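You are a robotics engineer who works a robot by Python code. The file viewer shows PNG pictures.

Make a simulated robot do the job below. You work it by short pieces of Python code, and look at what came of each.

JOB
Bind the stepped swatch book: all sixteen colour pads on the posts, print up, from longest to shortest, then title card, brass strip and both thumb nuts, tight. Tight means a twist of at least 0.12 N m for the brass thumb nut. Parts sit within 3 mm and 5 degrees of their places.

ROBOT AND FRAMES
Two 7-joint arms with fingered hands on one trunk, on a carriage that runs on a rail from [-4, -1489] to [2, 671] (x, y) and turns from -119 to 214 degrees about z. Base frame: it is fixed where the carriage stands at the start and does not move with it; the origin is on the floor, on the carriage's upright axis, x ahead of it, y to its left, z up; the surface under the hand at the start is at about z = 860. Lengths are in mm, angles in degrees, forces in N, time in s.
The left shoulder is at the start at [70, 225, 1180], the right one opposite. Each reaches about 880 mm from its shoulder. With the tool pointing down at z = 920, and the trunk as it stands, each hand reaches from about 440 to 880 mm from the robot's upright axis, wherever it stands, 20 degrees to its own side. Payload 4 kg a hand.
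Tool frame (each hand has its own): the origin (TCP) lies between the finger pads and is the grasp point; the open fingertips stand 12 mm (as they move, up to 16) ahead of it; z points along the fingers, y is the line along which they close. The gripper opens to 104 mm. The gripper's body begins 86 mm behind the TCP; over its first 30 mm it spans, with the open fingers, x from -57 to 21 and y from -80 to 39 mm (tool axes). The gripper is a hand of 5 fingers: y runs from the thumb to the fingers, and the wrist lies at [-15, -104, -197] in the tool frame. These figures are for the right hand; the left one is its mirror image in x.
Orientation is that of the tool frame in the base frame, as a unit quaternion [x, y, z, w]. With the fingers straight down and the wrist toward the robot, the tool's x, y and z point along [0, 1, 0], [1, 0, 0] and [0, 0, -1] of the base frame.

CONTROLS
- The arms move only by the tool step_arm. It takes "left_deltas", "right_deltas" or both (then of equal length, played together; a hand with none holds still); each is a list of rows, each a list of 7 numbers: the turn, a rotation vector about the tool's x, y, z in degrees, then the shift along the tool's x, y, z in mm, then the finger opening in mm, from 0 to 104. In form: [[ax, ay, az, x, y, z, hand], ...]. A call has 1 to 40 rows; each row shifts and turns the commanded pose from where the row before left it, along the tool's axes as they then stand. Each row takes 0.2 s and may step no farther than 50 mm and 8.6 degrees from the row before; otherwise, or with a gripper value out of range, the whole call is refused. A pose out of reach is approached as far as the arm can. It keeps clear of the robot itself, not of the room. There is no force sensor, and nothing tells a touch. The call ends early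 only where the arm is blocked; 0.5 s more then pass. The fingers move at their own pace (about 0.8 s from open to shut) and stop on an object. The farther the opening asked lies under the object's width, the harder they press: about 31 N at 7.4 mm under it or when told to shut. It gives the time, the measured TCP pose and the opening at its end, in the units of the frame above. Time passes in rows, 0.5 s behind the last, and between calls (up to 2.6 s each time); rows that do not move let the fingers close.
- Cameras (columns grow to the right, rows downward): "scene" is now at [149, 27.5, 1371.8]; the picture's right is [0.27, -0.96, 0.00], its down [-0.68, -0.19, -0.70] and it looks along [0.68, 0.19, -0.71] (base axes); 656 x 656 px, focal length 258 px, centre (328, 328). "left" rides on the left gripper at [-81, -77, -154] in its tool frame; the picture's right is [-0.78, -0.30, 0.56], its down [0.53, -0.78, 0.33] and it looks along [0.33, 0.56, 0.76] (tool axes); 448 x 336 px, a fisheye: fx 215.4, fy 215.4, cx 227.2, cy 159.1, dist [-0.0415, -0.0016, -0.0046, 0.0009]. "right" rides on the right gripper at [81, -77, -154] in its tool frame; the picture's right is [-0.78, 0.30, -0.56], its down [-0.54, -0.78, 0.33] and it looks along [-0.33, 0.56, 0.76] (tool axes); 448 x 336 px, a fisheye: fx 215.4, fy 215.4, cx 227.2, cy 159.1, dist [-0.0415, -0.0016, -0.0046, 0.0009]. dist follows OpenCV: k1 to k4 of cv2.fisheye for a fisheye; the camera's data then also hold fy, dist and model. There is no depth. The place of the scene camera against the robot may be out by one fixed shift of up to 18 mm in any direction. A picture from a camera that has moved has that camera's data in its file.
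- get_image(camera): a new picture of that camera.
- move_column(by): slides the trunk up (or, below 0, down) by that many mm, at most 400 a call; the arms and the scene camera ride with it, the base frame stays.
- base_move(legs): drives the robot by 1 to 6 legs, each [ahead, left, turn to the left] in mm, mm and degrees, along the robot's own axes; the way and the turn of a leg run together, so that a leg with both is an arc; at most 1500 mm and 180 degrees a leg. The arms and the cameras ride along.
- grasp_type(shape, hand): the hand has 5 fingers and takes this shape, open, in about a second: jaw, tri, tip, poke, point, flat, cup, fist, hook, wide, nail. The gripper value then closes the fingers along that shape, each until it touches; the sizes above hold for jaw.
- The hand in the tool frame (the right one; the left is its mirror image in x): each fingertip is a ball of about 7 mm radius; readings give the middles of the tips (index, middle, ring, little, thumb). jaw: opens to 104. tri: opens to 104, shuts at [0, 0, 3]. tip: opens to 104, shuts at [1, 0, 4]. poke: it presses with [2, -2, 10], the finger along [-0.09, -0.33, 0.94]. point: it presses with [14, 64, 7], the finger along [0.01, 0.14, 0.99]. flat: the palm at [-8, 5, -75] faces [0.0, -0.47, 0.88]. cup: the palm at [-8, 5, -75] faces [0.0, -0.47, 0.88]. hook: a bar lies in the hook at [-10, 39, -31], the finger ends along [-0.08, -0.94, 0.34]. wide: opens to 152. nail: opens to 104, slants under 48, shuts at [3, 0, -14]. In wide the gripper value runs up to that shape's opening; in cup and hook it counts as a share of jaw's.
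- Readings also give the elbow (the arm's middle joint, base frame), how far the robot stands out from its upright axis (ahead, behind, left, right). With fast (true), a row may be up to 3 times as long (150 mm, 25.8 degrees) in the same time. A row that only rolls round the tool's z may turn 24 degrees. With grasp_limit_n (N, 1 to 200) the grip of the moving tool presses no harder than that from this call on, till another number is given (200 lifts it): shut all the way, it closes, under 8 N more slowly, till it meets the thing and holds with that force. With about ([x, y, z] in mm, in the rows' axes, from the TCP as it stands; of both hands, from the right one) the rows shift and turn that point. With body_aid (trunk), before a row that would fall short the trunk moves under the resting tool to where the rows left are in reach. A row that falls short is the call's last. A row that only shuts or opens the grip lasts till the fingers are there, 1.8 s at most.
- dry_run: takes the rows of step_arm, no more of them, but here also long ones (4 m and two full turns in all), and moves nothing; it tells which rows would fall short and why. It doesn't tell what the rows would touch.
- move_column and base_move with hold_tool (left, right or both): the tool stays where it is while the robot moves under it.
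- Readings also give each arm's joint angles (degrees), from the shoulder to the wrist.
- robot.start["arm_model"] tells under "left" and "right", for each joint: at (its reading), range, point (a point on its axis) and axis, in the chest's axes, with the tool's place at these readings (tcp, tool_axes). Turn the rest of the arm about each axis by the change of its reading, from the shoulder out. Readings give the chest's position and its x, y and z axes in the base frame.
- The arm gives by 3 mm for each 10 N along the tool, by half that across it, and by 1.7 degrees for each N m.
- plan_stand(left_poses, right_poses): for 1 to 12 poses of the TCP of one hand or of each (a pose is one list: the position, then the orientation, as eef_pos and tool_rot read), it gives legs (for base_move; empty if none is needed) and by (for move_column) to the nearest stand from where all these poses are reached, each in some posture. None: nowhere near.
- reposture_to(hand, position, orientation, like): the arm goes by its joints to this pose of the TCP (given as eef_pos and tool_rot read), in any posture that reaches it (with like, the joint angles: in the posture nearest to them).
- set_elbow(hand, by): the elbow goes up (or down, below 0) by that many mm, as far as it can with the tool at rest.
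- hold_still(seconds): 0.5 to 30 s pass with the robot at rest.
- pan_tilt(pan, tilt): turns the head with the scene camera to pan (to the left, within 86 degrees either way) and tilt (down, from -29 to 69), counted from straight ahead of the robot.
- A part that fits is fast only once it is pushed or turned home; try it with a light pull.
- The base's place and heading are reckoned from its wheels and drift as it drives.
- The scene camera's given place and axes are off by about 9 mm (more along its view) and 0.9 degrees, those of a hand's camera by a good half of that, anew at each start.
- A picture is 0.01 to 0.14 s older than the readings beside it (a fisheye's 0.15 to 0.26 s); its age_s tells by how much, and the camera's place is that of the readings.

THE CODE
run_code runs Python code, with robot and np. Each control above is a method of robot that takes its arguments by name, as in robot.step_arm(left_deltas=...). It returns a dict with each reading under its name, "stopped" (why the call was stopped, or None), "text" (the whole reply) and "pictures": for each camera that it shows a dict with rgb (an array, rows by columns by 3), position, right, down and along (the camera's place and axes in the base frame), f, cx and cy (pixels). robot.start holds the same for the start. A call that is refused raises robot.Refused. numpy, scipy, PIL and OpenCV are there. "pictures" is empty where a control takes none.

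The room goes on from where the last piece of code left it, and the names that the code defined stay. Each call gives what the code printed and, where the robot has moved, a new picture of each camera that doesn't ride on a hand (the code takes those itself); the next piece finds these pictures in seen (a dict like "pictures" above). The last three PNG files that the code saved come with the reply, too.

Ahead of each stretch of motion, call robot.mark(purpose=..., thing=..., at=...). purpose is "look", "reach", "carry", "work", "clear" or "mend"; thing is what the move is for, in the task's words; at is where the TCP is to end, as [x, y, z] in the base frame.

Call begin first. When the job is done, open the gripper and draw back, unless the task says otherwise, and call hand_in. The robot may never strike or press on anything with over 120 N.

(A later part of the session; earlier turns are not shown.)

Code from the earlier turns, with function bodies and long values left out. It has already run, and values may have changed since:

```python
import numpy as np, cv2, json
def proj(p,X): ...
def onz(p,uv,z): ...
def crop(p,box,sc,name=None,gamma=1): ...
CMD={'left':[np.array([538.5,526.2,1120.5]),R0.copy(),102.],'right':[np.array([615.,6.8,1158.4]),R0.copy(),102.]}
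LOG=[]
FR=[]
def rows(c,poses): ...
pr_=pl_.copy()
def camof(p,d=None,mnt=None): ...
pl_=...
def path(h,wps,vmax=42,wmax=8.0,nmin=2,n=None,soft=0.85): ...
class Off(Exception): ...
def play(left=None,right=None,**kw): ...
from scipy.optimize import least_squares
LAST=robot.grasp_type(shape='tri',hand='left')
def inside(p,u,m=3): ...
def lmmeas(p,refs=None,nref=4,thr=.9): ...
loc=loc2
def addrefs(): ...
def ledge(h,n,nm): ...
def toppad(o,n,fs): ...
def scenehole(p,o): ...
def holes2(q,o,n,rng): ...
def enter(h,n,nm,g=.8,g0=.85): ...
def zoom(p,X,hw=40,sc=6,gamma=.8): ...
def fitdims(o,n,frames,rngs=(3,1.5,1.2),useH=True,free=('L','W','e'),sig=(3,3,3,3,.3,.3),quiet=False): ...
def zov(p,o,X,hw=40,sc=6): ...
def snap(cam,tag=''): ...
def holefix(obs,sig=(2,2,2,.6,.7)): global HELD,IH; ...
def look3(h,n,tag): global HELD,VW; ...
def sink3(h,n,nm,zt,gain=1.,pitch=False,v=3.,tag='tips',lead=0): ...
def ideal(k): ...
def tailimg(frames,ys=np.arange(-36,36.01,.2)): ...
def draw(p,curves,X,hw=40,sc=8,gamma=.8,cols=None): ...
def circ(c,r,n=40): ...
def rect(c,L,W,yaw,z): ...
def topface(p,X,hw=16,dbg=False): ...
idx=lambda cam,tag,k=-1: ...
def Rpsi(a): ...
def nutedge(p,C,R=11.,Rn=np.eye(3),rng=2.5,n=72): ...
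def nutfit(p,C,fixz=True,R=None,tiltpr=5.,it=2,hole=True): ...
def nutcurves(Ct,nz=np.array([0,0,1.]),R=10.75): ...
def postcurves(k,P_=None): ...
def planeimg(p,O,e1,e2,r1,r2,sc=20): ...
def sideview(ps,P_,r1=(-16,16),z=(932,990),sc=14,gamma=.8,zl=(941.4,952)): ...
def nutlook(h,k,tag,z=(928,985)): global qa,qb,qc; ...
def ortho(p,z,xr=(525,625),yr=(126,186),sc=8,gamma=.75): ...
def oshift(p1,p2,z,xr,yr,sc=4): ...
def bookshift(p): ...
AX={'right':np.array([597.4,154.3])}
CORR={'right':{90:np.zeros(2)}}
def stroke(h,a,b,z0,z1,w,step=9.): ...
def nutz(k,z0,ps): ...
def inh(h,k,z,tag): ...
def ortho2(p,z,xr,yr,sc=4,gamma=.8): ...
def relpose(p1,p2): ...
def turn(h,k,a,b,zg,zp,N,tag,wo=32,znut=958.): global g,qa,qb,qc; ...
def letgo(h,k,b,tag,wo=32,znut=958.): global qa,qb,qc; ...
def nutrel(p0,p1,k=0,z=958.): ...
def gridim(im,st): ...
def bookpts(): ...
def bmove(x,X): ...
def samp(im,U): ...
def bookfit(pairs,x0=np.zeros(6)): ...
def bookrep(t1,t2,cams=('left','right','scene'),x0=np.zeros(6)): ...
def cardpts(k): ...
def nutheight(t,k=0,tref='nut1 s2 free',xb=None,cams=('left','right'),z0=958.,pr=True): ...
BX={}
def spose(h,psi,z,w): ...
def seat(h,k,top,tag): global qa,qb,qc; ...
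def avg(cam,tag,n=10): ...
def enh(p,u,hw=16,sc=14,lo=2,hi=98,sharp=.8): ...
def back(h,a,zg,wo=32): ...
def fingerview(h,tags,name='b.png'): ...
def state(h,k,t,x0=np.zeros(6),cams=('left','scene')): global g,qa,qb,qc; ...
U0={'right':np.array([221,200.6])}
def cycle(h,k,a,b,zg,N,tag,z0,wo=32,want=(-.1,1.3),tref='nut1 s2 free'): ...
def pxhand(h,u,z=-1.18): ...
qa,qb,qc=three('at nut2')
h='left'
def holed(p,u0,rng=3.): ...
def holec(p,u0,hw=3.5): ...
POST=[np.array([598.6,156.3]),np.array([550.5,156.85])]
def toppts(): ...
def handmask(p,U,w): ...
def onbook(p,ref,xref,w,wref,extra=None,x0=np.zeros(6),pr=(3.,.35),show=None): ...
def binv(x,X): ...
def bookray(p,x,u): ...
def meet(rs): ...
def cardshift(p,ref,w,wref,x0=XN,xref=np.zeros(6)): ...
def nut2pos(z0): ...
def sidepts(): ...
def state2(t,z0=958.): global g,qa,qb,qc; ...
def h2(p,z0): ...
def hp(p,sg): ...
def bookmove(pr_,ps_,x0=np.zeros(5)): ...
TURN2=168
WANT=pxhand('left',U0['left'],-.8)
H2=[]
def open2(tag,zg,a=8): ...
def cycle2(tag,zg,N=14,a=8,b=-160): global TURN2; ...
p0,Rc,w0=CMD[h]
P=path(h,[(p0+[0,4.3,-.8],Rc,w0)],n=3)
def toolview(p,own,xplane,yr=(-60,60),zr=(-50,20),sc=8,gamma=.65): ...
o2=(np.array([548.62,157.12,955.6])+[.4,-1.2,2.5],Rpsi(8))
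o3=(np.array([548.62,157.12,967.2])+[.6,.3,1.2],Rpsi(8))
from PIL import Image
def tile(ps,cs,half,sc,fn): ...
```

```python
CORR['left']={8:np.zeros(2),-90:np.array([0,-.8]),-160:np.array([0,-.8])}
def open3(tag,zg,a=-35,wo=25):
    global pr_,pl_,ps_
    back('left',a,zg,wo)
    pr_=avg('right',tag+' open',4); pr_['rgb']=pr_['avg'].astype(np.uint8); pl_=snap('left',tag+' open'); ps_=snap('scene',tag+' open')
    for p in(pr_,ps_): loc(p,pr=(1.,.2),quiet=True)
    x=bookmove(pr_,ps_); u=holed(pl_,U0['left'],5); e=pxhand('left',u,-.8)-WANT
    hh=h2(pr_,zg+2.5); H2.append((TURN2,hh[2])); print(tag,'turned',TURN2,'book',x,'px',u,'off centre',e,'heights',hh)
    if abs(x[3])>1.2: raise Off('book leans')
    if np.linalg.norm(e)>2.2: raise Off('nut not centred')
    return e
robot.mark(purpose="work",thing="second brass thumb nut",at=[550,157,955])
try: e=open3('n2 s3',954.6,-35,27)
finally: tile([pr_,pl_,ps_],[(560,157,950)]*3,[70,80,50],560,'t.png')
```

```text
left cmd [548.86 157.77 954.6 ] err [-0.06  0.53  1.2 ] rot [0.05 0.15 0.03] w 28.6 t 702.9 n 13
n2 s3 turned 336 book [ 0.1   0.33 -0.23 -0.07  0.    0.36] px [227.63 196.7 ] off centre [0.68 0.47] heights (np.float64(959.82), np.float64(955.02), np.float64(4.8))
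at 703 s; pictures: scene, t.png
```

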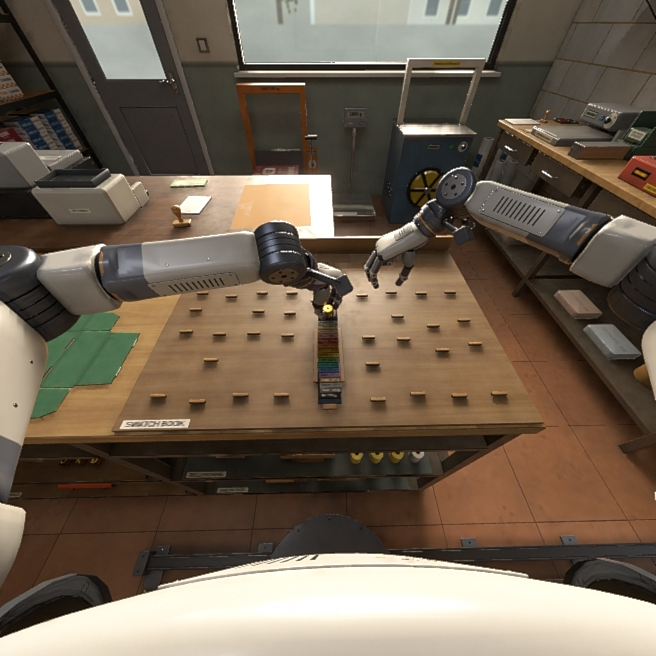

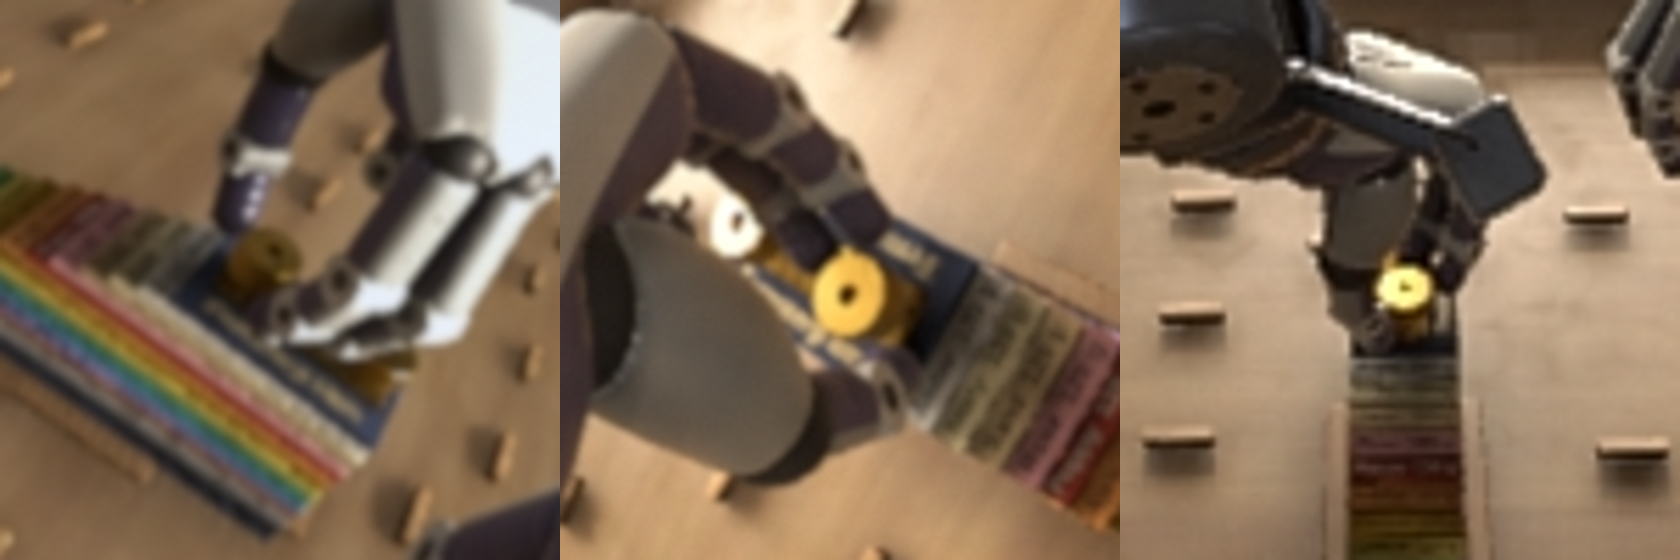

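```python
def h2l(p):
    """nut 2 less nut 1 height from the left camera (both holes in view at the end of a stroke)"""
    p.setdefault('d',np.zeros(6)); q=camof(p); u2=holed(p,U0['left'],7); A=onz(q,u2,957.)
    u1=holed(p,proj(q,A+[48.1,-.3,-1.2]),3.5); B=onz(q,u1,957.)
    v=(A-q['position']); k=v[:2]/v[2]
    return u2,u1,(B-A)[:2],k
def turn3(tag,zg,N=14,a=-35,b=-170,wo=25):
    global TURN2
    play(left=[spose('left',a,zg,5.)],grasp_limit_n=N,tol=6,quiet=True); snap('left',tag+' grip')
    P=stroke('left',a,b,zg,zg-.7*(a-b)/360,5.,9.5); play(left=P+[P[-1]],tol=6); TURN2+=a-b; x=state2(tag+' end')
    e=pxhand('left',holed(qb,U0['left'],5),-.8)-WANT; print('  drift',e,'rel',h2l(qb),'nut1 z',h2(qa,957)[1])
    if abs(x[3])>1.5 or np.linalg.norm(e)>2.5: raise Off('book leans or nut drifts')
    play(left=[[CMD['left'][0],CMD['left'][1],float(wo)]],tol=6,quiet=True)
print('ref',h2l(qb),h2(qa,957))
P=stroke('left',-35,-170,954.6,954.3,27.,9.5)
print(robot.dry_run(left_deltas=rows(CMD['left'],P))['text'][:300])
try: turn3('n2 s3',954.6)
finally: tile([qa,qb,qc],[(560,157,950)]*3,[70,80,50],560,'t.png')
print(LAST['left_joint angles'])
```

```text
ref (array([222.47, 197.28]), array([223.97, 251.99]), array([47.96,  1.5 ]), array([0.3, 0.7])) (np.float64(957.78), np.float64(959.16), np.float64(-1.38))
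every row is in reach
left fingertips at the last pose, as now bent (base frame): [[530.0, 161.0, 951.0], [533.0, 145.0, 951.0], [563.0, 134.0, 1010.0], [566.0, 122.0, 1017.0], [572.0, 161.0, 952.0]]
left cmd [551.39 156.76 954.34] err [0.31 1.54 2.66] rot [-0.09  0.07 -0.02] w 15.3 t 708.2 n 18
n2 s3 end book [-0.05  0.23 -0.08 -0.13  0.    0.32] post top moved [-0.06  0.15 -0.08] 
   hole px [227.41 196.88] in hand [1.76 2.41] tips [[-8.6, 13.8, 4.6], [9.4, 14.2, 3.5], [0.2, -12.8, 1.9]]
  drift [0.94 0.43] rel (array([227.41, 196.88]), array([237.01, 251.69]), array([48.58,  0.65]), array([0.41, 0.59])) nut1 z 958.87
[84.4, 0.1, -83.5, 43.3, 112.5, -111.4, -120.8]
at 710 s; pictures: scene, t.png
```

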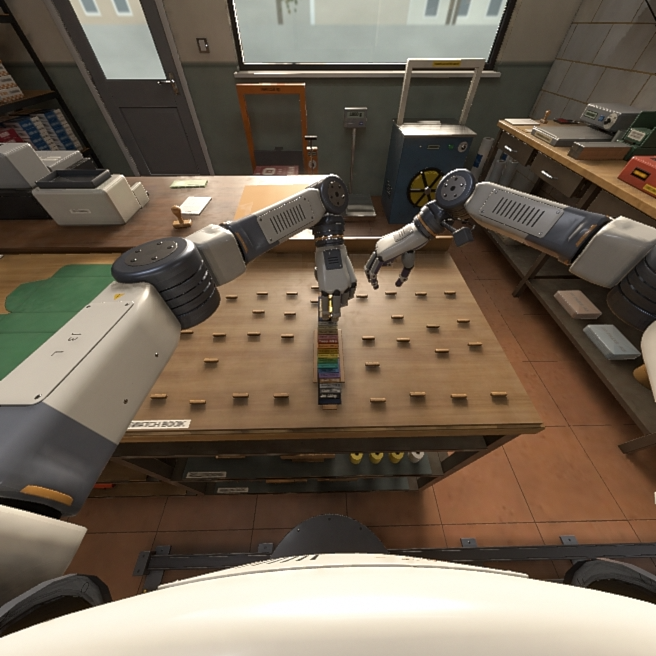

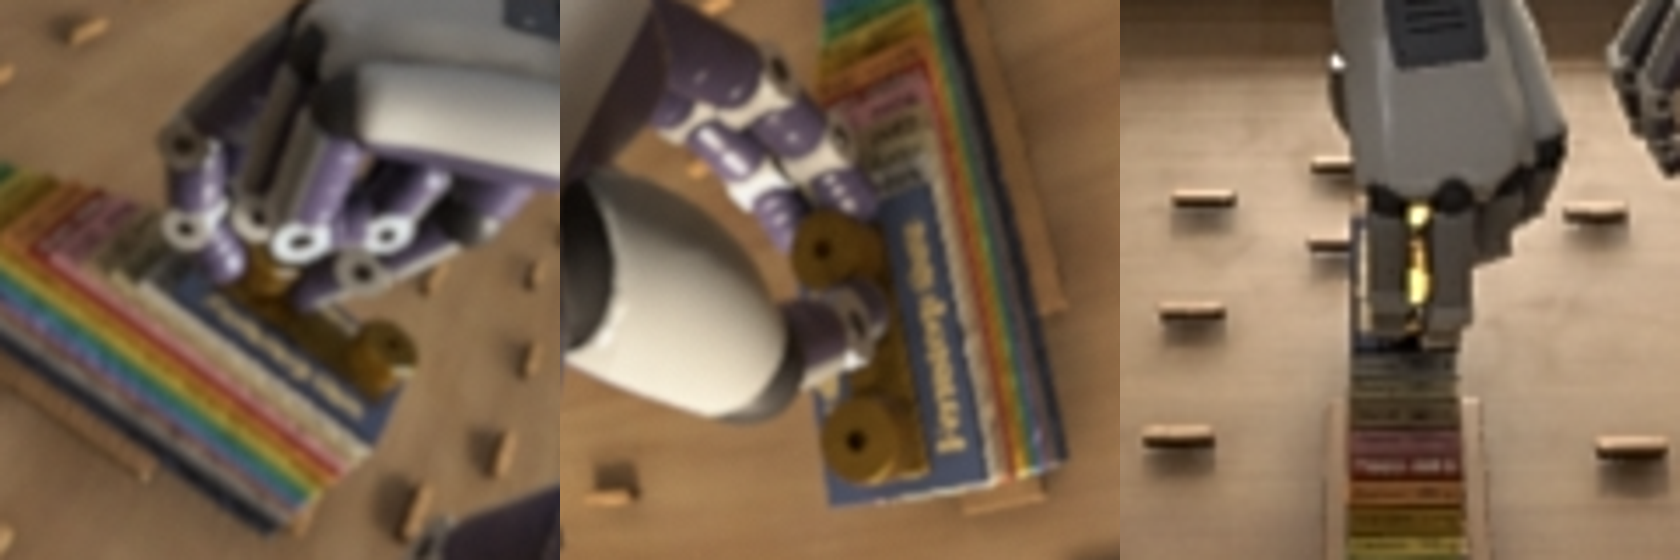

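```python
zg=954.4
try:
    for k in(4,5,6):
        open3('n2 s%d'%k,zg); turn3('n2 s%d'%k,zg); zg-=.26
finally: tile([qa,qb,qc],[(560,157,950)]*3,[70,80,50],560,'t.png')
print(TURN2)
```

```text
left cmd [548.86 157.77 954.4 ] err [0.54 1.93 1.2 ] rot [-0.15 -0.21 -0.23] w 25.2 t 712.6 n 14
n2 s4 turned 471 book [-0.05  0.43 -0.28 -0.05  0.    0.31] px [229.06 196.39] off centre [-0.74  0.02] heights (np.float64(959.58), np.float64(956.77), np.float64(2.81))
left cmd [551.39 156.76 954.14] err [0.31 0.24 1.76] rot [-0.19  0.31 -0.02] w 14.5 t 717.5 n 18
n2 s4 end book [-0.97  0.37  0.17 -1.06  0.    0.38] post top moved [-0.98  1.61  0.14] 
   hole px [229.21 194.66] in hand [-0.6   3.39] tips [[-9.5, 14.7, 4.8], [9.5, 14.1, 2.7], [-0.3, -13.4, 3.4]]
  drift [-1.42  1.4 ] rel (array([222.32, 194.19]), array([230.33, 249.51]), array([50.03, -0.46]), array([0.44, 0.63])) nut1 z 958.9
left cmd [548.86 157.77 954.14] err [ 1.54 -1.17  0.26] rot [-0.05  0.1   0.03] w 25.2 t 722.1 n 14
n2 s5 turned 606 book [-0.94  0.56 -0.13 -0.04  0.    0.36] px [229.29 197.39] off centre [-0.62 -0.94] heights (np.float64(959.58), np.float64(955.81), np.float64(3.77))
left cmd [551.39 156.76 953.88] err [1.21 0.44 0.72] rot [-0.42  0.21 -0.18] w 12.2 t 727.6 n 18
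n2 s5 end book [-0.69  0.86  0.31 -1.49  0.    0.52] post top moved [-0.71  2.61  0.26] 
   hole px [223.24 197.41] in hand [5.84 4.06] tips [[-9.3, 15.7, 3.1], [8.7, 11.3, 2.1], [0.4, -14.1, 2.4]]
  drift [5.02 2.07] rel (array([222.99, 199.41]), array([231.26, 250.51]), array([45.72,  0.13]), array([0.41, 0.63])) nut1 z 959.97
Traceback (most recent call last):
  File "code385", line 4, in <module>
    open3('n2 s%d'%k,zg); turn3('n2 s%d'%k,zg); zg-=.26
                          ~~~~~^^^^^^^^^^^^^^^
  File "code384", line 12, in turn3
    if abs(x[3])>1.5 or np.linalg.norm(e)>2.5: raise Off('book leans or nut drifts')
                                               ^^^^^^^^^^^^^^^^^^^^^^^^^^^^^^^^^^^^^
Off: book leans or nut drifts
at 728 s; pictures: scene, t.png
```

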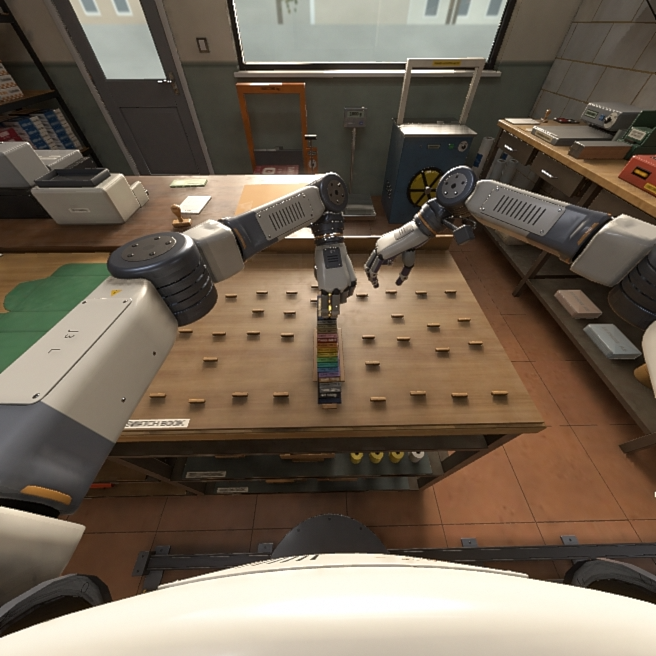

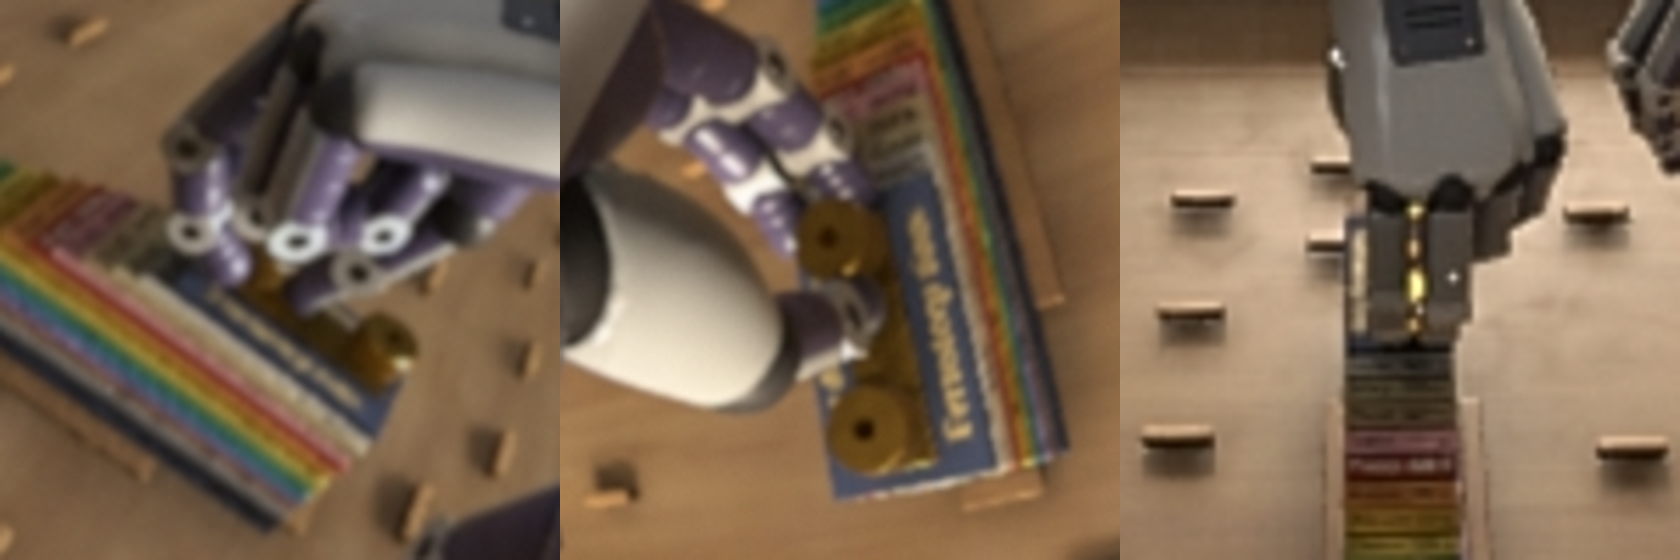

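```python
fingerview('left',['n2 s3 grip','n2 s3 end','n2 s4 grip','n2 s4 end'],'a.png')
fingerview('left',['n2 s4 open','n2 s5 open','n2 s5 grip','n2 s5 end'],'b.png')
print(LAST['left_joint angles'],LAST['left_elbow'],LAST['trunk travel left (down, up)'])
for l in LOG[-12:]: print(l[1],l[2],l[3])
```

```text
[85.7, 0.3, -86.0, 43.4, 115.4, -110.8, -121.5] [411.8, 366.8, 1156.9] [-679.0, 261.0]
[551.32 161.3  954.47] [0.98 0.5  0.93] [-0.25  0.04  0.2 ]
[548.86 157.77 954.6 ] [-0.06  0.53  1.2 ] [0.05 0.15 0.03]
[548.86 157.77 954.6 ] [0.14 0.33 1.1 ] [-0.05  0.1  -0.13]
[551.39 156.76 954.34] [0.31 1.54 2.66] [-0.09  0.07 -0.02]
[551.39 156.76 954.34] [1.61 0.64 0.76] [ 0.01 -0.16  0.14]
[548.86 157.77 954.4 ] [0.54 1.93 1.2 ] [-0.15 -0.21 -0.23]
[548.86 157.77 954.4 ] [0.74 2.13 0.7 ] [-0.15 -0.21  0.28]
[551.39 156.76 954.14] [0.31 0.24 1.76] [-0.19  0.31 -0.02]
[551.39 156.76 954.14] [0.31 0.54 1.46] [-0.26  0.22  0.07]
[548.86 157.77 954.14] [ 1.54 -1.17  0.26] [-0.05  0.1   0.03]
[548.86 157.77 954.14] [ 1.24 -0.67 -0.04] [ 0.1   0.05 -0.08]
[551.39 156.76 953.88] [1.21 0.44 0.72] [-0.42  0.21 -0.18]
at 728 s; pictures: a.png, b.png
```

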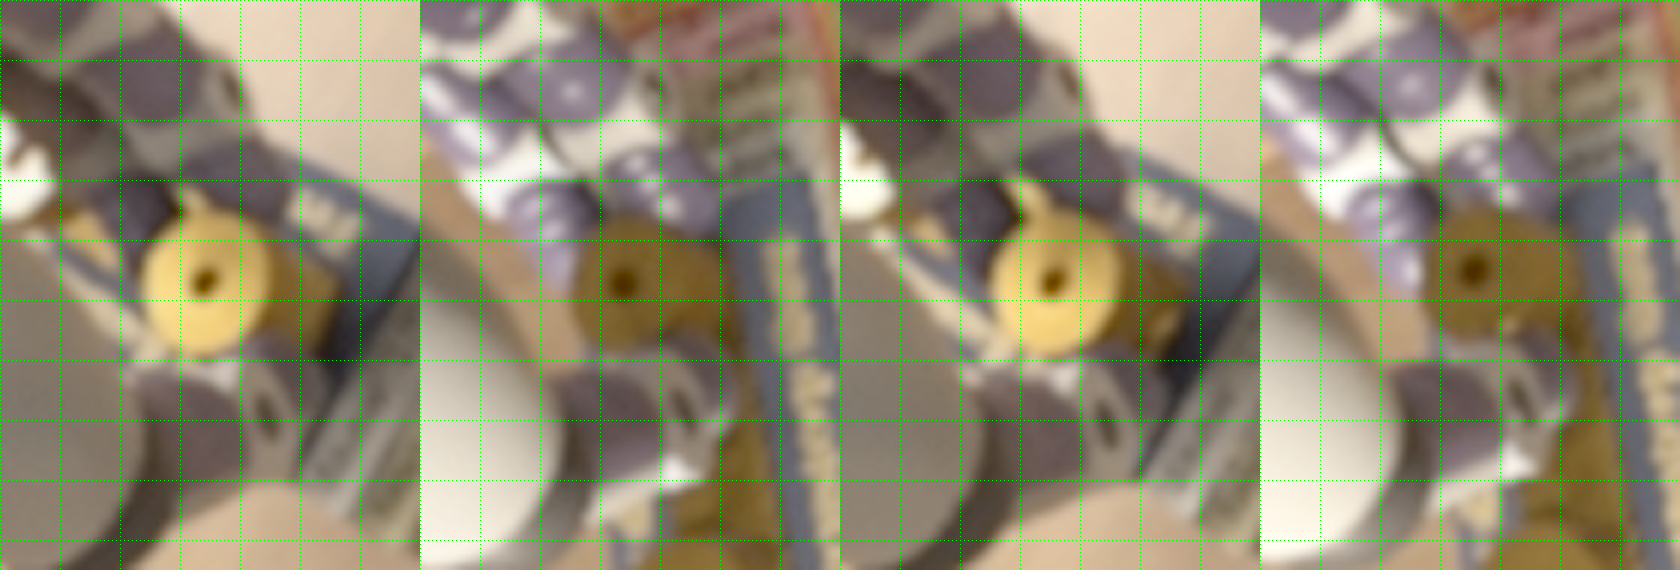

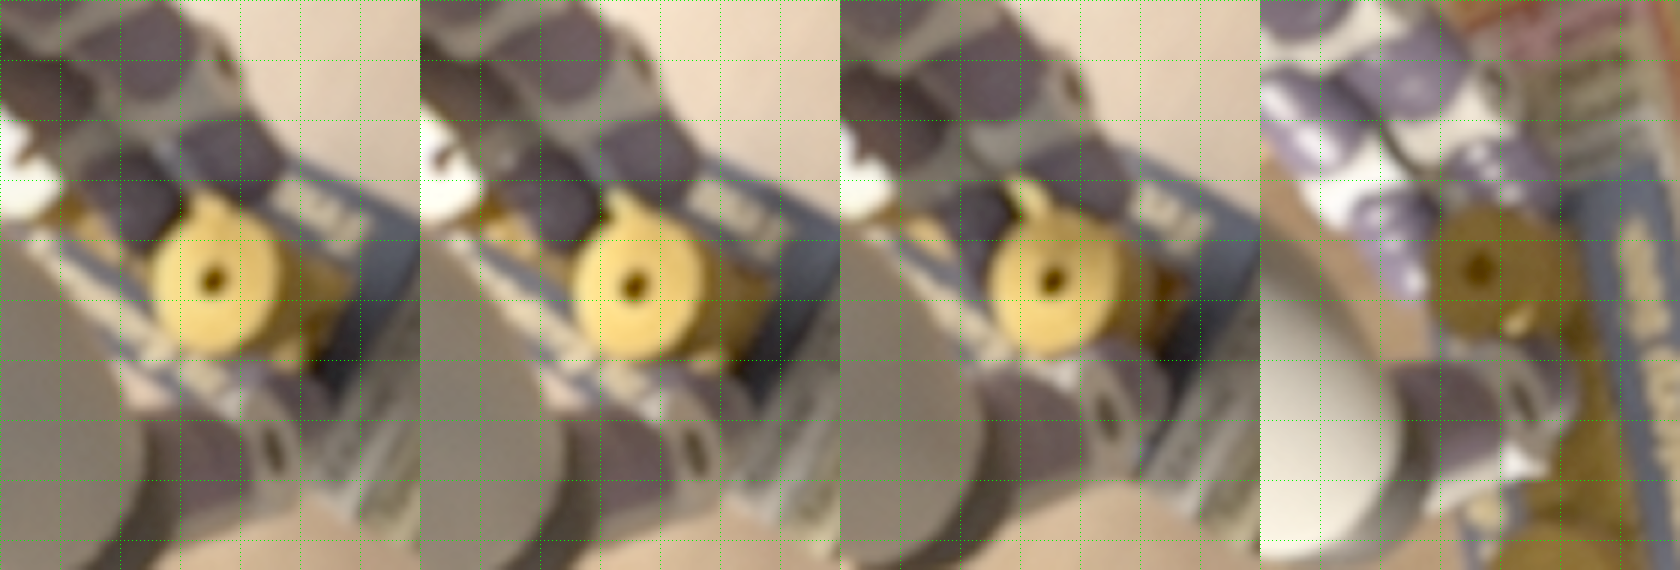

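```python
def holeb(p,u0,rng=4.):
    """hole finder that prefers a dark spot inside the brass disc"""
    best=None; a=p.get('avg',p['rgb'].astype(np.float32))
    for du in[(0,0),(2.5,0),(-2.5,0),(0,2.5),(0,-2.5),(2.5,-2.5)]:
        try: u=holed(p,np.array(u0,float)+du,2.)
        except Exception: continue
        if not np.all(np.isfinite(u)): continue
        th=np.linspace(0,2*np.pi,16,endpoint=False); ring=samp(a,u+4.2*np.c_[np.cos(th),np.sin(th)]); c=samp(a,u[None])[0]
        L=ring.sum(1); s=(L.min()-c.sum())/L.mean()
        if best is None or s>best[0]: best=(s,u)
    return best[1]
for t in['n2 s3 open','n2 s3 end','n2 s4 end','n2 s5 grip','n2 s5 end']: print(t,holeb(FR[idx('left',t)],U0['left']))
AX['left']=AX['left']+[-.85,.35]; CORR['left']={-35:np.array([-.5,-1.35]),-90:np.array([0,-.8]),-160:np.array([0,-.8])}
ETG=np.array([.6,.4])
def open3(tag,zg,a=-35,wo=25):
    global pr_,pl_,ps_
    back('left',a,zg,wo)
    pr_=avg('right',tag+' open',6); pr_['rgb']=pr_['avg'].astype(np.uint8); pl_=snap('left',tag+' open'); ps_=snap('scene',tag+' open')
    for p in(pr_,ps_): loc(p,pr=(1.,.2),quiet=True)
    x=BX[tag+' open']=bookmove(pr_,ps_); u=holeb(pl_,U0['left']); e=pxhand('left',u,-.8)-WANT
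    hh=h2(pr_,zg+4); print(tag,'turned',TURN2,'book',x,'px',u,'off centre',e,'height',hh[0],round(hh[0]-2.4*x[1],2))
    if abs(x[3])>1.2: raise Off('book leans')
    if np.linalg.norm(e-ETG)>2.5: raise Off('nut not centred')
    return e
play(left=[[CMD['left'][0],CMD['left'][1],25.]],tol=6,quiet=True)
zg=953.9
try: e=open3('n2 s6',zg)
finally: tile([pr_,pl_,ps_],[(560,157,950)]*3,[50,60,40],560,'t.png')
```

```text
n2 s3 open [227.75 196.4 ]
n2 s3 end [227.5  197.23]
n2 s4 end [229.24 194.65]
n2 s5 grip [229.32 196.12]
n2 s5 end [230.11 194.52]
left cmd [547.51 157.12 953.9 ] err [0.09 0.38 1.1 ] rot [-0.05 -0.15 -0.23] w 25.1 t 732.0 n 14
n2 s6 turned 741 book [-0.54  0.8  -0.19 -0.12  0.    0.47] px [227.44 197.06] off centre [0.97 0.26] height 959.2 957.28
at 732 s; pictures: scene, t.png
```

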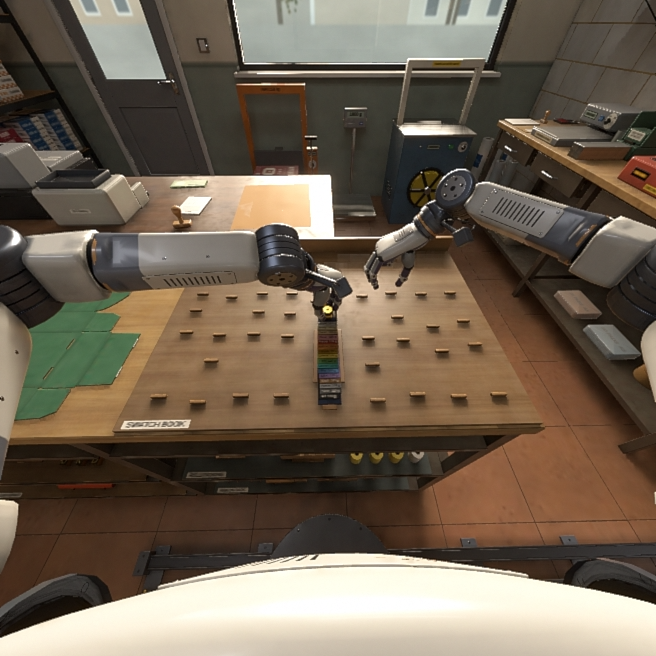

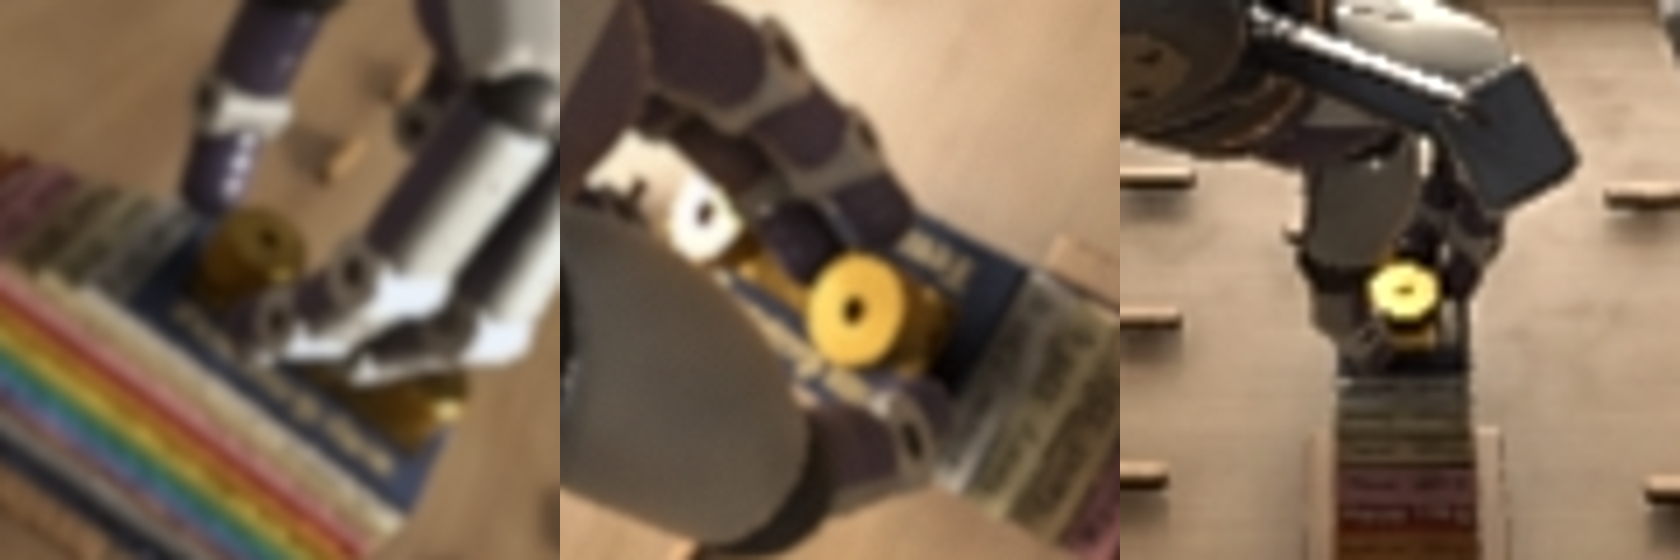

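```python
def h2x(p,sep=48.1):
    p.setdefault('d',np.zeros(6)); q=camof(p); u2=holeb(p,U0['left']); A=onz(q,u2,957.)
    u1=holed(p,proj(q,A+[48.1,-.2,-1.]),3.); B=onz(q,u1,957.)
    k=(q['position']-B); k=k[:2]/k[2]
    # nut 1 at 956; find nut 2's height that makes the spacing right
    from scipy.optimize import brentq
    f=lambda z:np.linalg.norm((onz(q,u1,956.)-onz(q,u2,z))[:2])-sep
    return np.round(u2,2),np.round(u1,2),round(brentq(f,940,975)-956,2)
ts=[p['tag'] for p in FR if p['cam']=='left'][-30:] if 'tag' in FR[-1] else None
print(FR[-1].keys())
for t in['n2 s3 open','n2 s3 grip','n2 s4 open','n2 s4 grip','n2 s5 open','n2 s5 grip','n2 s6 open']: print(t,h2x(FR[idx('left',t)]))
Image.fromarray(np.hstack([crop(FR[idx('left',t)],(180,165,245,215),6) for t in['n2 s3 open','n2 s4 open','n2 s5 open','n2 s6 open']])).save('a.png')
```

```text
dict_keys(['position', 'right', 'down', 'along', 'f', 'cx', 'cy', 'age_s', 'rgb', 'cam', 'tag', 'caps', 'd', 'E', 'H', 'block', 'imf', '_R', 'lum', 'sd', 'lm'])
n2 s3 open (array([227.75, 196.4 ]), array([196.03, 175.97]), 2.19)
n2 s3 grip (array([227.71, 196.39]), array([195.95, 175.85]), 1.94)
n2 s4 open (array([229.33, 196.05]), array([197.87, 175.41]), 2.3)
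n2 s4 grip (array([229.38, 196.17]), array([198.63, 174.48]), 3.39)
n2 s5 open (array([229.26, 196.66]), array([197. , 176.2]), 2.38)
n2 s5 grip (array([229.32, 196.12]), array([197.47, 174.56]), 2.79)
n2 s6 open (array([227.44, 197.06]), array([195.54, 176.42]), 1.97)
at 732 s; pictures: a.png
```

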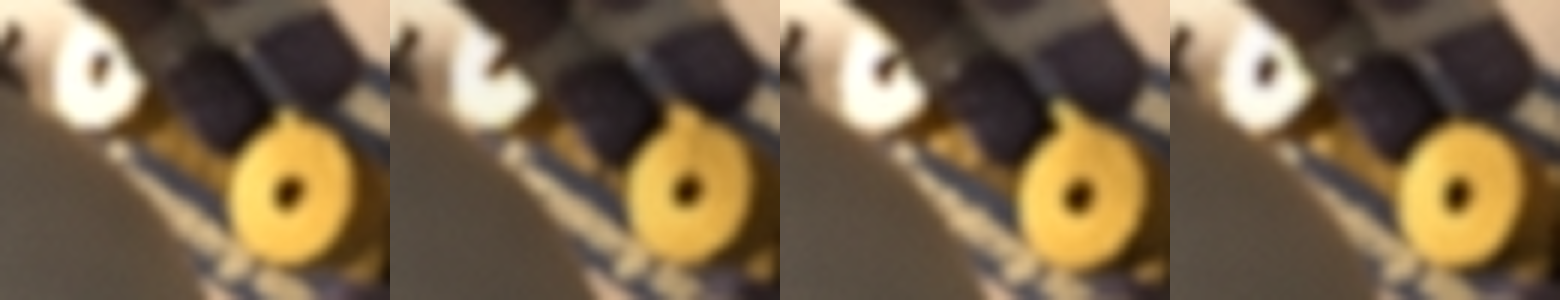

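```python
def lk(p1,p2,U,sg=.6):
    A=cv2.GaussianBlur(np.sqrt(p1.get('avg',p1['rgb']).astype(np.float32)),(0,0),sg); B=cv2.GaussianBlur(np.sqrt(p2.get('avg',p2['rgb']).astype(np.float32)),(0,0),sg)
    a=samp(A,U); best=None
    def res(y): return (samp(B,U+y[:2])*y[2]+y[3]-a).ravel()
    for s in[(0,0),(1.5,0),(-1.5,0),(0,1.5),(0,-1.5)]:
        o=least_squares(res,np.r_[s,1,0],diff_step=None,x_scale=[1,1,.1,1],loss='soft_l1',f_scale=.4,jac=lambda x:np.stack([(res(x+e)-res(x-e))/(2*e.sum()) for e in np.diag([.25,.25,.01,.1])],1))
        if best is None or o.cost<best.cost: best=o
    return best.x[:2]
def disc(c,r0,r1,a0=0,a1=360):
    g=np.stack(np.meshgrid(np.arange(-r1,r1+.1,.7),np.arange(-r1,r1+.1,.7)),-1).reshape(-1,2); r=np.linalg.norm(g,axis=1); an=np.degrees(np.arctan2(g[:,1],g[:,0]))%360
    return np.array(c)+g[(r>=r0)&(r<=r1)&(an>=a0)&(an<=a1)]
P0=FR[idx('left','n2 s3 open')]; c2=np.array([227.75,196.4]); c1=np.array([196.0,176.])
def h2y(p):
    p.setdefault('d',np.zeros(6)); q=camof(p)
    u2=c2+lk(P0,p,disc(c2,0,7)); u1=c1+lk(P0,p,disc(c1,4,11,70,230))
    from scipy.optimize import brentq
    return np.round(u2,2),np.round(u1,2),round(brentq(lambda z:np.linalg.norm((onz(q,u1,956.)-onz(q,u2,z))[:2])-48.1,940,975)-956,2)
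for t in['n2 s3 open','n2 s3 grip','n2 s4 open','n2 s4 grip','n2 s5 open','n2 s5 grip','n2 s6 open']: print(t,h2y(FR[idx('left',t)]))
for t in['ctx start','n2 s3 end','n2 s4 end','n2 s5 end']:
    p=FR[idx('left',t)]; q=camof(p); u2=holeb(p,U0['left'] if t!='ctx start' else [222.5,197.3]); A=onz(q,u2,957.); u1=holed(p,proj(q,A+[48.1,-.2,-1.]),3.); x=BX[t]
    yaw=np.radians(x[5]); d=np.array([48.1,-.55+48.1*yaw])
    o=least_squares(lambda z:(onz(q,u1,956.)-onz(q,u2,z[0]))[:2]-d,[957.]); print(t,u2,u1,o.x-956,o.fun)
```

```text
n2 s3 open (array([227.75, 196.4 ]), array([196., 176.]), 2.16)
n2 s3 grip (array([227.87, 195.97]), array([196.19, 175.71]), 2.32)
n2 s4 open (array([229.25, 195.93]), array([197.26, 176.1 ]), 2.04)
n2 s4 grip (array([229.23, 195.86]), array([197.31, 176.18]), 3.1)
n2 s5 open (array([229.47, 196.99]), array([196.88, 176.43]), 1.88)
n2 s5 grip (array([229.23, 195.76]), array([196.66, 175.67]), 2.75)
n2 s6 open (array([227.6 , 196.72]), array([195.84, 176.11]), 2.24)
ctx start [222.24 197.3 ] [223.97 251.99] [2.6] [-0.59  0.25]
n2 s3 end [227.5  197.23] [237.01 251.69] [1.39] [-0.1   0.07]
n2 s4 end [229.24 194.65] [239.26 249.64] [2.24] [ 0.22 -0.16]
n2 s5 end [230.11 194.52] [240.52 249.48] [1.78] [-0.04  0.03]
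at 732 s; pictures: none, as the robot has not moved
```

```python
tags=[p['tag'] for p in FR if p['cam']=='right'][-40:]; print(tags)
R0=FR[idx('right','n2 s3 open')]; q0=camof(R0)
ims=[]
for t in['n2 s3 open','n2 s4 open','n2 s5 open','n2 s6 open']:
    p=FR[idx('right',t)]; im,o=zoom(p,(548,155,948),26,8,.7); ims.append(im)
print(o,proj(q0,np.array([550.5,156.85,958.])),q0['position'])
Image.fromarray(np.hstack(ims)).save('a.png')
```

```text
['nut1 s12 free', 'nut1 s13 open', 'nut1 s13 grip', 'nut1 s13 end', 'settled', 'nut1 s14 open', 'x', 'nut1 s14 grip', 'nut1 s14 25', 'nut1 s14 free', 'nut1 s15 open', 'nut1 s15 grip', 'nut1 s15 8', 'nut1 s15 -3', 'nut1 s15 free', 'nut1 s16 open', 'nut1 s16 open', 'nut1 s16 grip', 'nut1 s16 22', 'nut1 s16 free', 'at nut2', 'nut2 hover', 'nut2 tip', 'nut2 on', 'nut2 low', 'nut2 s1 -45', 'nut2 s1 -100', 'nut2 s1 end', 'nut2 s1 free', 'nut2 s2 open', 'nut2 s2 end', 'nut2 s2 free', 'ctx start', 'n2 s3 open', 'n2 s3 end', 'n2 s4 open', 'n2 s4 end', 'n2 s5 open', 'n2 s5 end', 'n2 s6 open']
(172, 43) [204.64  64.68] [ 549.    -58.76 1118.05]
at 732 s; pictures: a.png
```

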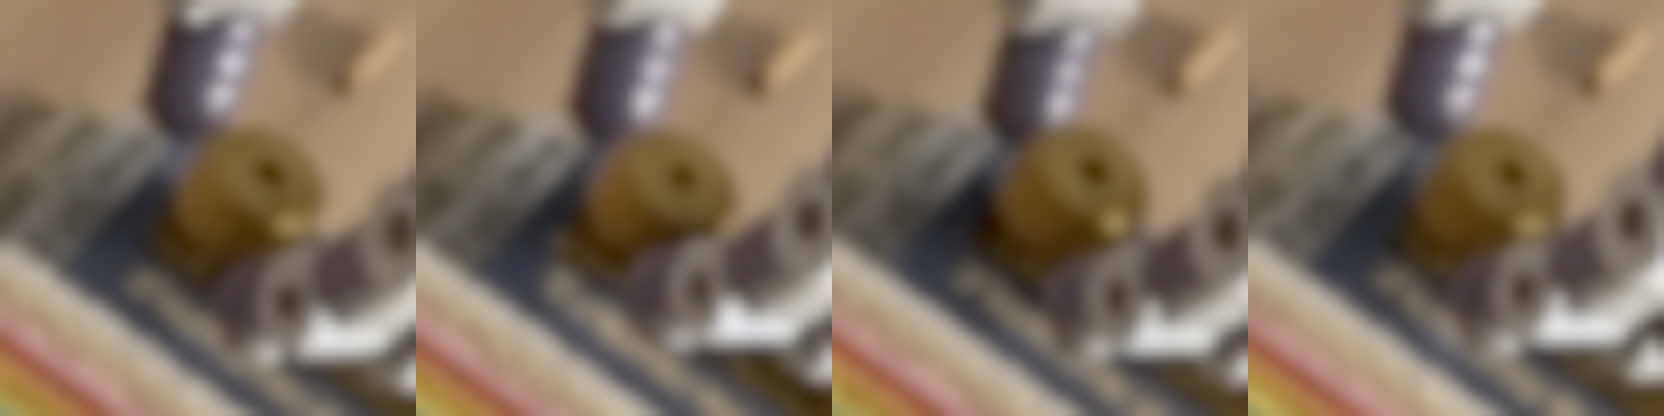

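```python
def rimfit(p,k,x,an=(50,150),z0=957.):
    """height of nut k's far rim (silhouette against the table), with the book's pose x"""
    q=camof(p); a=p.get('avg',p['rgb'].astype(np.float32)); B=a[...,2]*1.0+a[...,0]*.3
    c=bmove(x,np.array([[*POST[k],955.]]))[0]; th=np.radians(np.linspace(*an,25)); zs=np.arange(z0-6,z0+6,.1); prof=[]
    for z in zs:
        U=proj(q,np.c_[c[0]+10*np.cos(th),c[1]+10*np.sin(th),np.full(25,z)]); prof.append(samp(B[...,None],U)[:,0])
    prof=np.array(prof); lo=prof[:15].mean(0); hi=prof[-15:].mean(0); s=((prof-lo)/(hi-lo)); zz=np.array([np.interp(.5,np.maximum.accumulate(s[:,i]),zs) for i in range(25)])
    return round(np.median(zz),2),round(zz.std(),2)
for t in['n2 s3 open','n2 s4 open','n2 s5 open','n2 s6 open']:
    p=FR[idx('right',t)]
    if t not in BX: BX[t]=bookmove(p,FR[idx('scene',t)])
    print(t,BX[t],rimfit(p,1,BX[t],(30,100),958.5))
for t in['ctx start','n2 s3 end','n2 s4 end','n2 s5 end']:
    p=FR[idx('right',t)]; print(t,rimfit(p,0,BX[t],(30,100),957))
for t in['at nut2','nut2 hover','nut2 s1 free','nut2 s2 open']:
    p=FR[idx('right',t)]; print(t,rimfit(p,0,np.zeros(6),(30,100),957),rimfit(p,1,np.zeros(6),(30,100),959))
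```

```text
Traceback (most recent call last):
  File "code391", line 12, in <module>
    print(t,BX[t],rimfit(p,1,BX[t],(30,100),958.5))
                  ~~~~~~^^^^^^^^^^^^^^^^^^^^^^^^^^
  File "code391", line 6, in rimfit
    U=proj(q,np.c_[c[0]+10*np.cos(th),c[1]+10*np.sin(th),np.full(25,z)]); prof.append(samp(B[...,None],U)[:,0])
                                                                                      ~~~~^^^^^^^^^^^^^^^
  File "code338", line 21, in samp
    return cv2.remap(im,U[...,0],U[...,1],cv2.INTER_LINEAR).reshape(-1,3)[:n]
           ~~~~~~~~~~~~~~~~~~~~~~~~~~~~~~~~~~~~~~~~~~~~~~~~~~~~~~~~^^^^^^
ValueError: cannot reshape array of size 100 into shape (3)
at 732 s; pictures: none, as the robot has not moved
```

```python
def rimfit(p,k,x,an=(50,150),z0=957.):
    q=camof(p); a=p.get('avg',p['rgb'].astype(np.float32)).astype(np.float32)
    c=bmove(x,np.array([[*POST[k],955.]]))[0]; th=np.radians(np.linspace(*an,25)); zs=np.arange(z0-6,z0+6,.1); prof=[]
    for z in zs:
        U=proj(q,np.c_[c[0]+10*np.cos(th),c[1]+10*np.sin(th),np.full(25,z)]); prof.append(samp(a,U)@[.3,.5,1.])
    prof=np.array(prof); lo=prof[:25].mean(0); hi=prof[-20:].mean(0); s=((prof-lo)/(hi-lo)); zz=np.array([np.interp(.5,np.maximum.accumulate(s[:,i]),zs) for i in range(25)])
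    return round(np.median(zz),2),round(zz.std(),2)
for t in['n2 s3 open','n2 s4 open','n2 s5 open','n2 s6 open']:
    p=FR[idx('right',t)]
    if t not in BX: BX[t]=bookmove(p,FR[idx('scene',t)])
    print(t,BX[t],rimfit(p,1,BX[t],(40,100),959))
for t in['ctx start','n2 s3 end','n2 s4 end','n2 s5 end']:
    p=FR[idx('right',t)]; print(t,rimfit(p,0,BX[t],(40,100),957))
for t in['at nut2','nut2 hover','nut2 s1 free','nut2 s2 open']:
    p=FR[idx('right',t)]; print(t,rimfit(p,0,np.zeros(6),(40,100),957),rimfit(p,1,np.zeros(6),(40,100),959))
Image.fromarray(np.hstack([zoom(FR[idx('right',t)],(585,155,948),30,7,.7)[0] for t in['at nut2','ctx start','n2 s3 end','n2 s5 end']])).save('a.png')
```

```text
n2 s3 open [ 0.1   0.33 -0.23 -0.07  0.    0.36] (np.float64(958.66), np.float64(0.23))
n2 s4 open [-0.05  0.43 -0.28 -0.05  0.    0.31] (np.float64(958.51), np.float64(0.23))
n2 s5 open [-0.94  0.56 -0.13 -0.04  0.    0.36] (np.float64(958.16), np.float64(0.22))
n2 s6 open [-0.54  0.8  -0.19 -0.12  0.    0.47] (np.float64(958.04), np.float64(0.23))
ctx start (np.float64(956.37), np.float64(0.16))
n2 s3 end (np.float64(956.46), np.float64(0.23))
n2 s4 end (np.float64(956.78), np.float64(0.2))
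n2 s5 end (np.float64(956.78), np.float64(0.25))
at nut2 (np.float64(956.31), np.float64(0.68)) (np.float64(958.38), np.float64(3.02))
nut2 hover (np.float64(956.44), np.float64(0.3)) (np.float64(955.44), np.float64(1.17))
nut2 s1 free (np.float64(956.09), np.float64(0.15)) (np.float64(957.68), np.float64(1.97))
nut2 s2 open (np.float64(960.02), np.float64(1.77)) (np.float64(958.18), np.float64(2.35))
at 732 s; pictures: a.png
```

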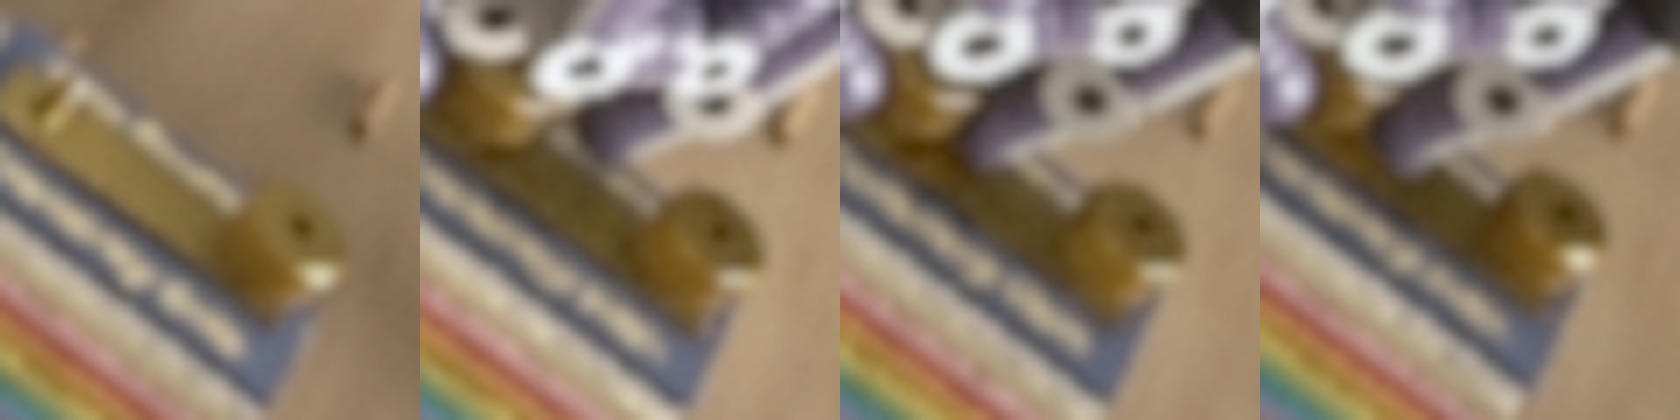

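```python
def turn3(tag,zg,e=None,N=12,a=-35,b=-170,wo=25):
    global TURN2
    if e is not None:
        d=(Rpsi(a)@np.r_[e-ETG,0])[:2]
        if np.linalg.norm(d)>.6: CORR['left'][a]=CORR['left'][a]+.6*d
    play(left=[spose('left',a,zg,5.)],grasp_limit_n=N,tol=6,quiet=True); snap('left',tag+' grip')
    P=stroke('left',a,b,zg,zg-.7*(a-b)/360,5.,9.5); play(left=P+[P[-1]],tol=6,quiet=True); TURN2+=a-b
    global qa,qb,qc
    qa,qb,qc=[snap(c,tag+' end') for c in('right','left','scene')]
    for p in(qa,qc): loc(p,pr=(1.,.2),quiet=True)
    x=BX[tag+' end']=bookmove(qa,qc); u=holeb(qb,U0['left']); e=pxhand('left',u,-.8)-WANT
    print('   end',TURN2,'book',x,'drift',e,'tips',np.array(LAST['left_fingertips'])[[0,1,4]].tolist(),'nut1',rimfit(qa,0,x,(40,100),957)[0])
    if abs(x[3])>1.8 or np.linalg.norm(e)>3: raise Off('book leans or nut drifts')
    play(left=[[CMD['left'][0],CMD['left'][1],float(wo)]],tol=6,quiet=True)
_open3=open3
def open4(tag,zg,**kw):
    e=_open3(tag,zg,**kw); print('   rim',rimfit(pr_,1,BX[tag+' open'],(40,100),958.)); return e
try:
    turn3('n2 s6',zg,e); zg-=.24
    for k in(7,8):
        e=open4('n2 s%d'%k,zg); turn3('n2 s%d'%k,zg,e); zg-=.24
    e=open4('n2 s9',zg)
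finally: fingerview('left',[p['tag'] for p in FR if p['cam']=='left' and p['tag'].endswith('end')][-4:],'a.png')
```

```text
end 876 book [-0.09  0.91 -0.15 -0.07  0.    0.47] drift [0.57 0.1 ] tips [[-9.2, 13.8, 3.4], [9.3, 14.6, 4.4], [0.5, -14.9, 2.8]] nut1 956.48
left cmd [547.51 157.12 953.66] err [-0.21  1.08  0.84] rot [-0.36 -0.06  0.03] w 24.4 t 741.5 n 14
n2 s7 turned 876 book [-0.09  0.98 -0.09  0.01  0.    0.48] px [227.2  196.37] off centre [0.97 0.96] height 959.26 956.91
   rim (np.float64(957.62), np.float64(0.32))
   end 1011 book [ 0.02  0.83 -0.25 -0.09  0.    0.46] drift [0.94 0.28] tips [[-8.8, 13.0, 3.4], [9.1, 14.0, 4.1], [0.3, -15.3, 3.4]] nut1 956.38
left cmd [547.91 157.11 953.42] err [ 1.09 -0.51  1.98] rot [-0.15 -0.21  0.18] w 24.2 t 751.0 n 14
n2 s8 turned 1011 book [ 0.03  0.93 -0.18 -0.05  0.    0.45] px [228.94 195.99] off centre [-0.76  0.42] height 958.74 956.52
   rim (np.float64(957.27), np.float64(0.23))
   end 1146 book [-0.07  0.71 -0.25  0.07  0.    0.39] drift [ 1.68 -0.28] tips [[-9.1, 13.4, 4.3], [9.1, 15.3, 4.4], [0.0, -15.7, 1.8]] nut1 956.27
left cmd [547.46 156.44 953.18] err [1.14 2.06 3.52] rot [-0.05 -0.15  0.18] w 25.4 t 760.6 n 14
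n2 s9 turned 1146 book [-0.13  0.85 -0.33  0.07  0.    0.41] px [227.67 197.95] off centre [ 1.03 -0.61] height 958.24 956.21
   rim (np.float64(956.92), np.float64(0.19))
at 761 s; pictures: scene, a.png
```

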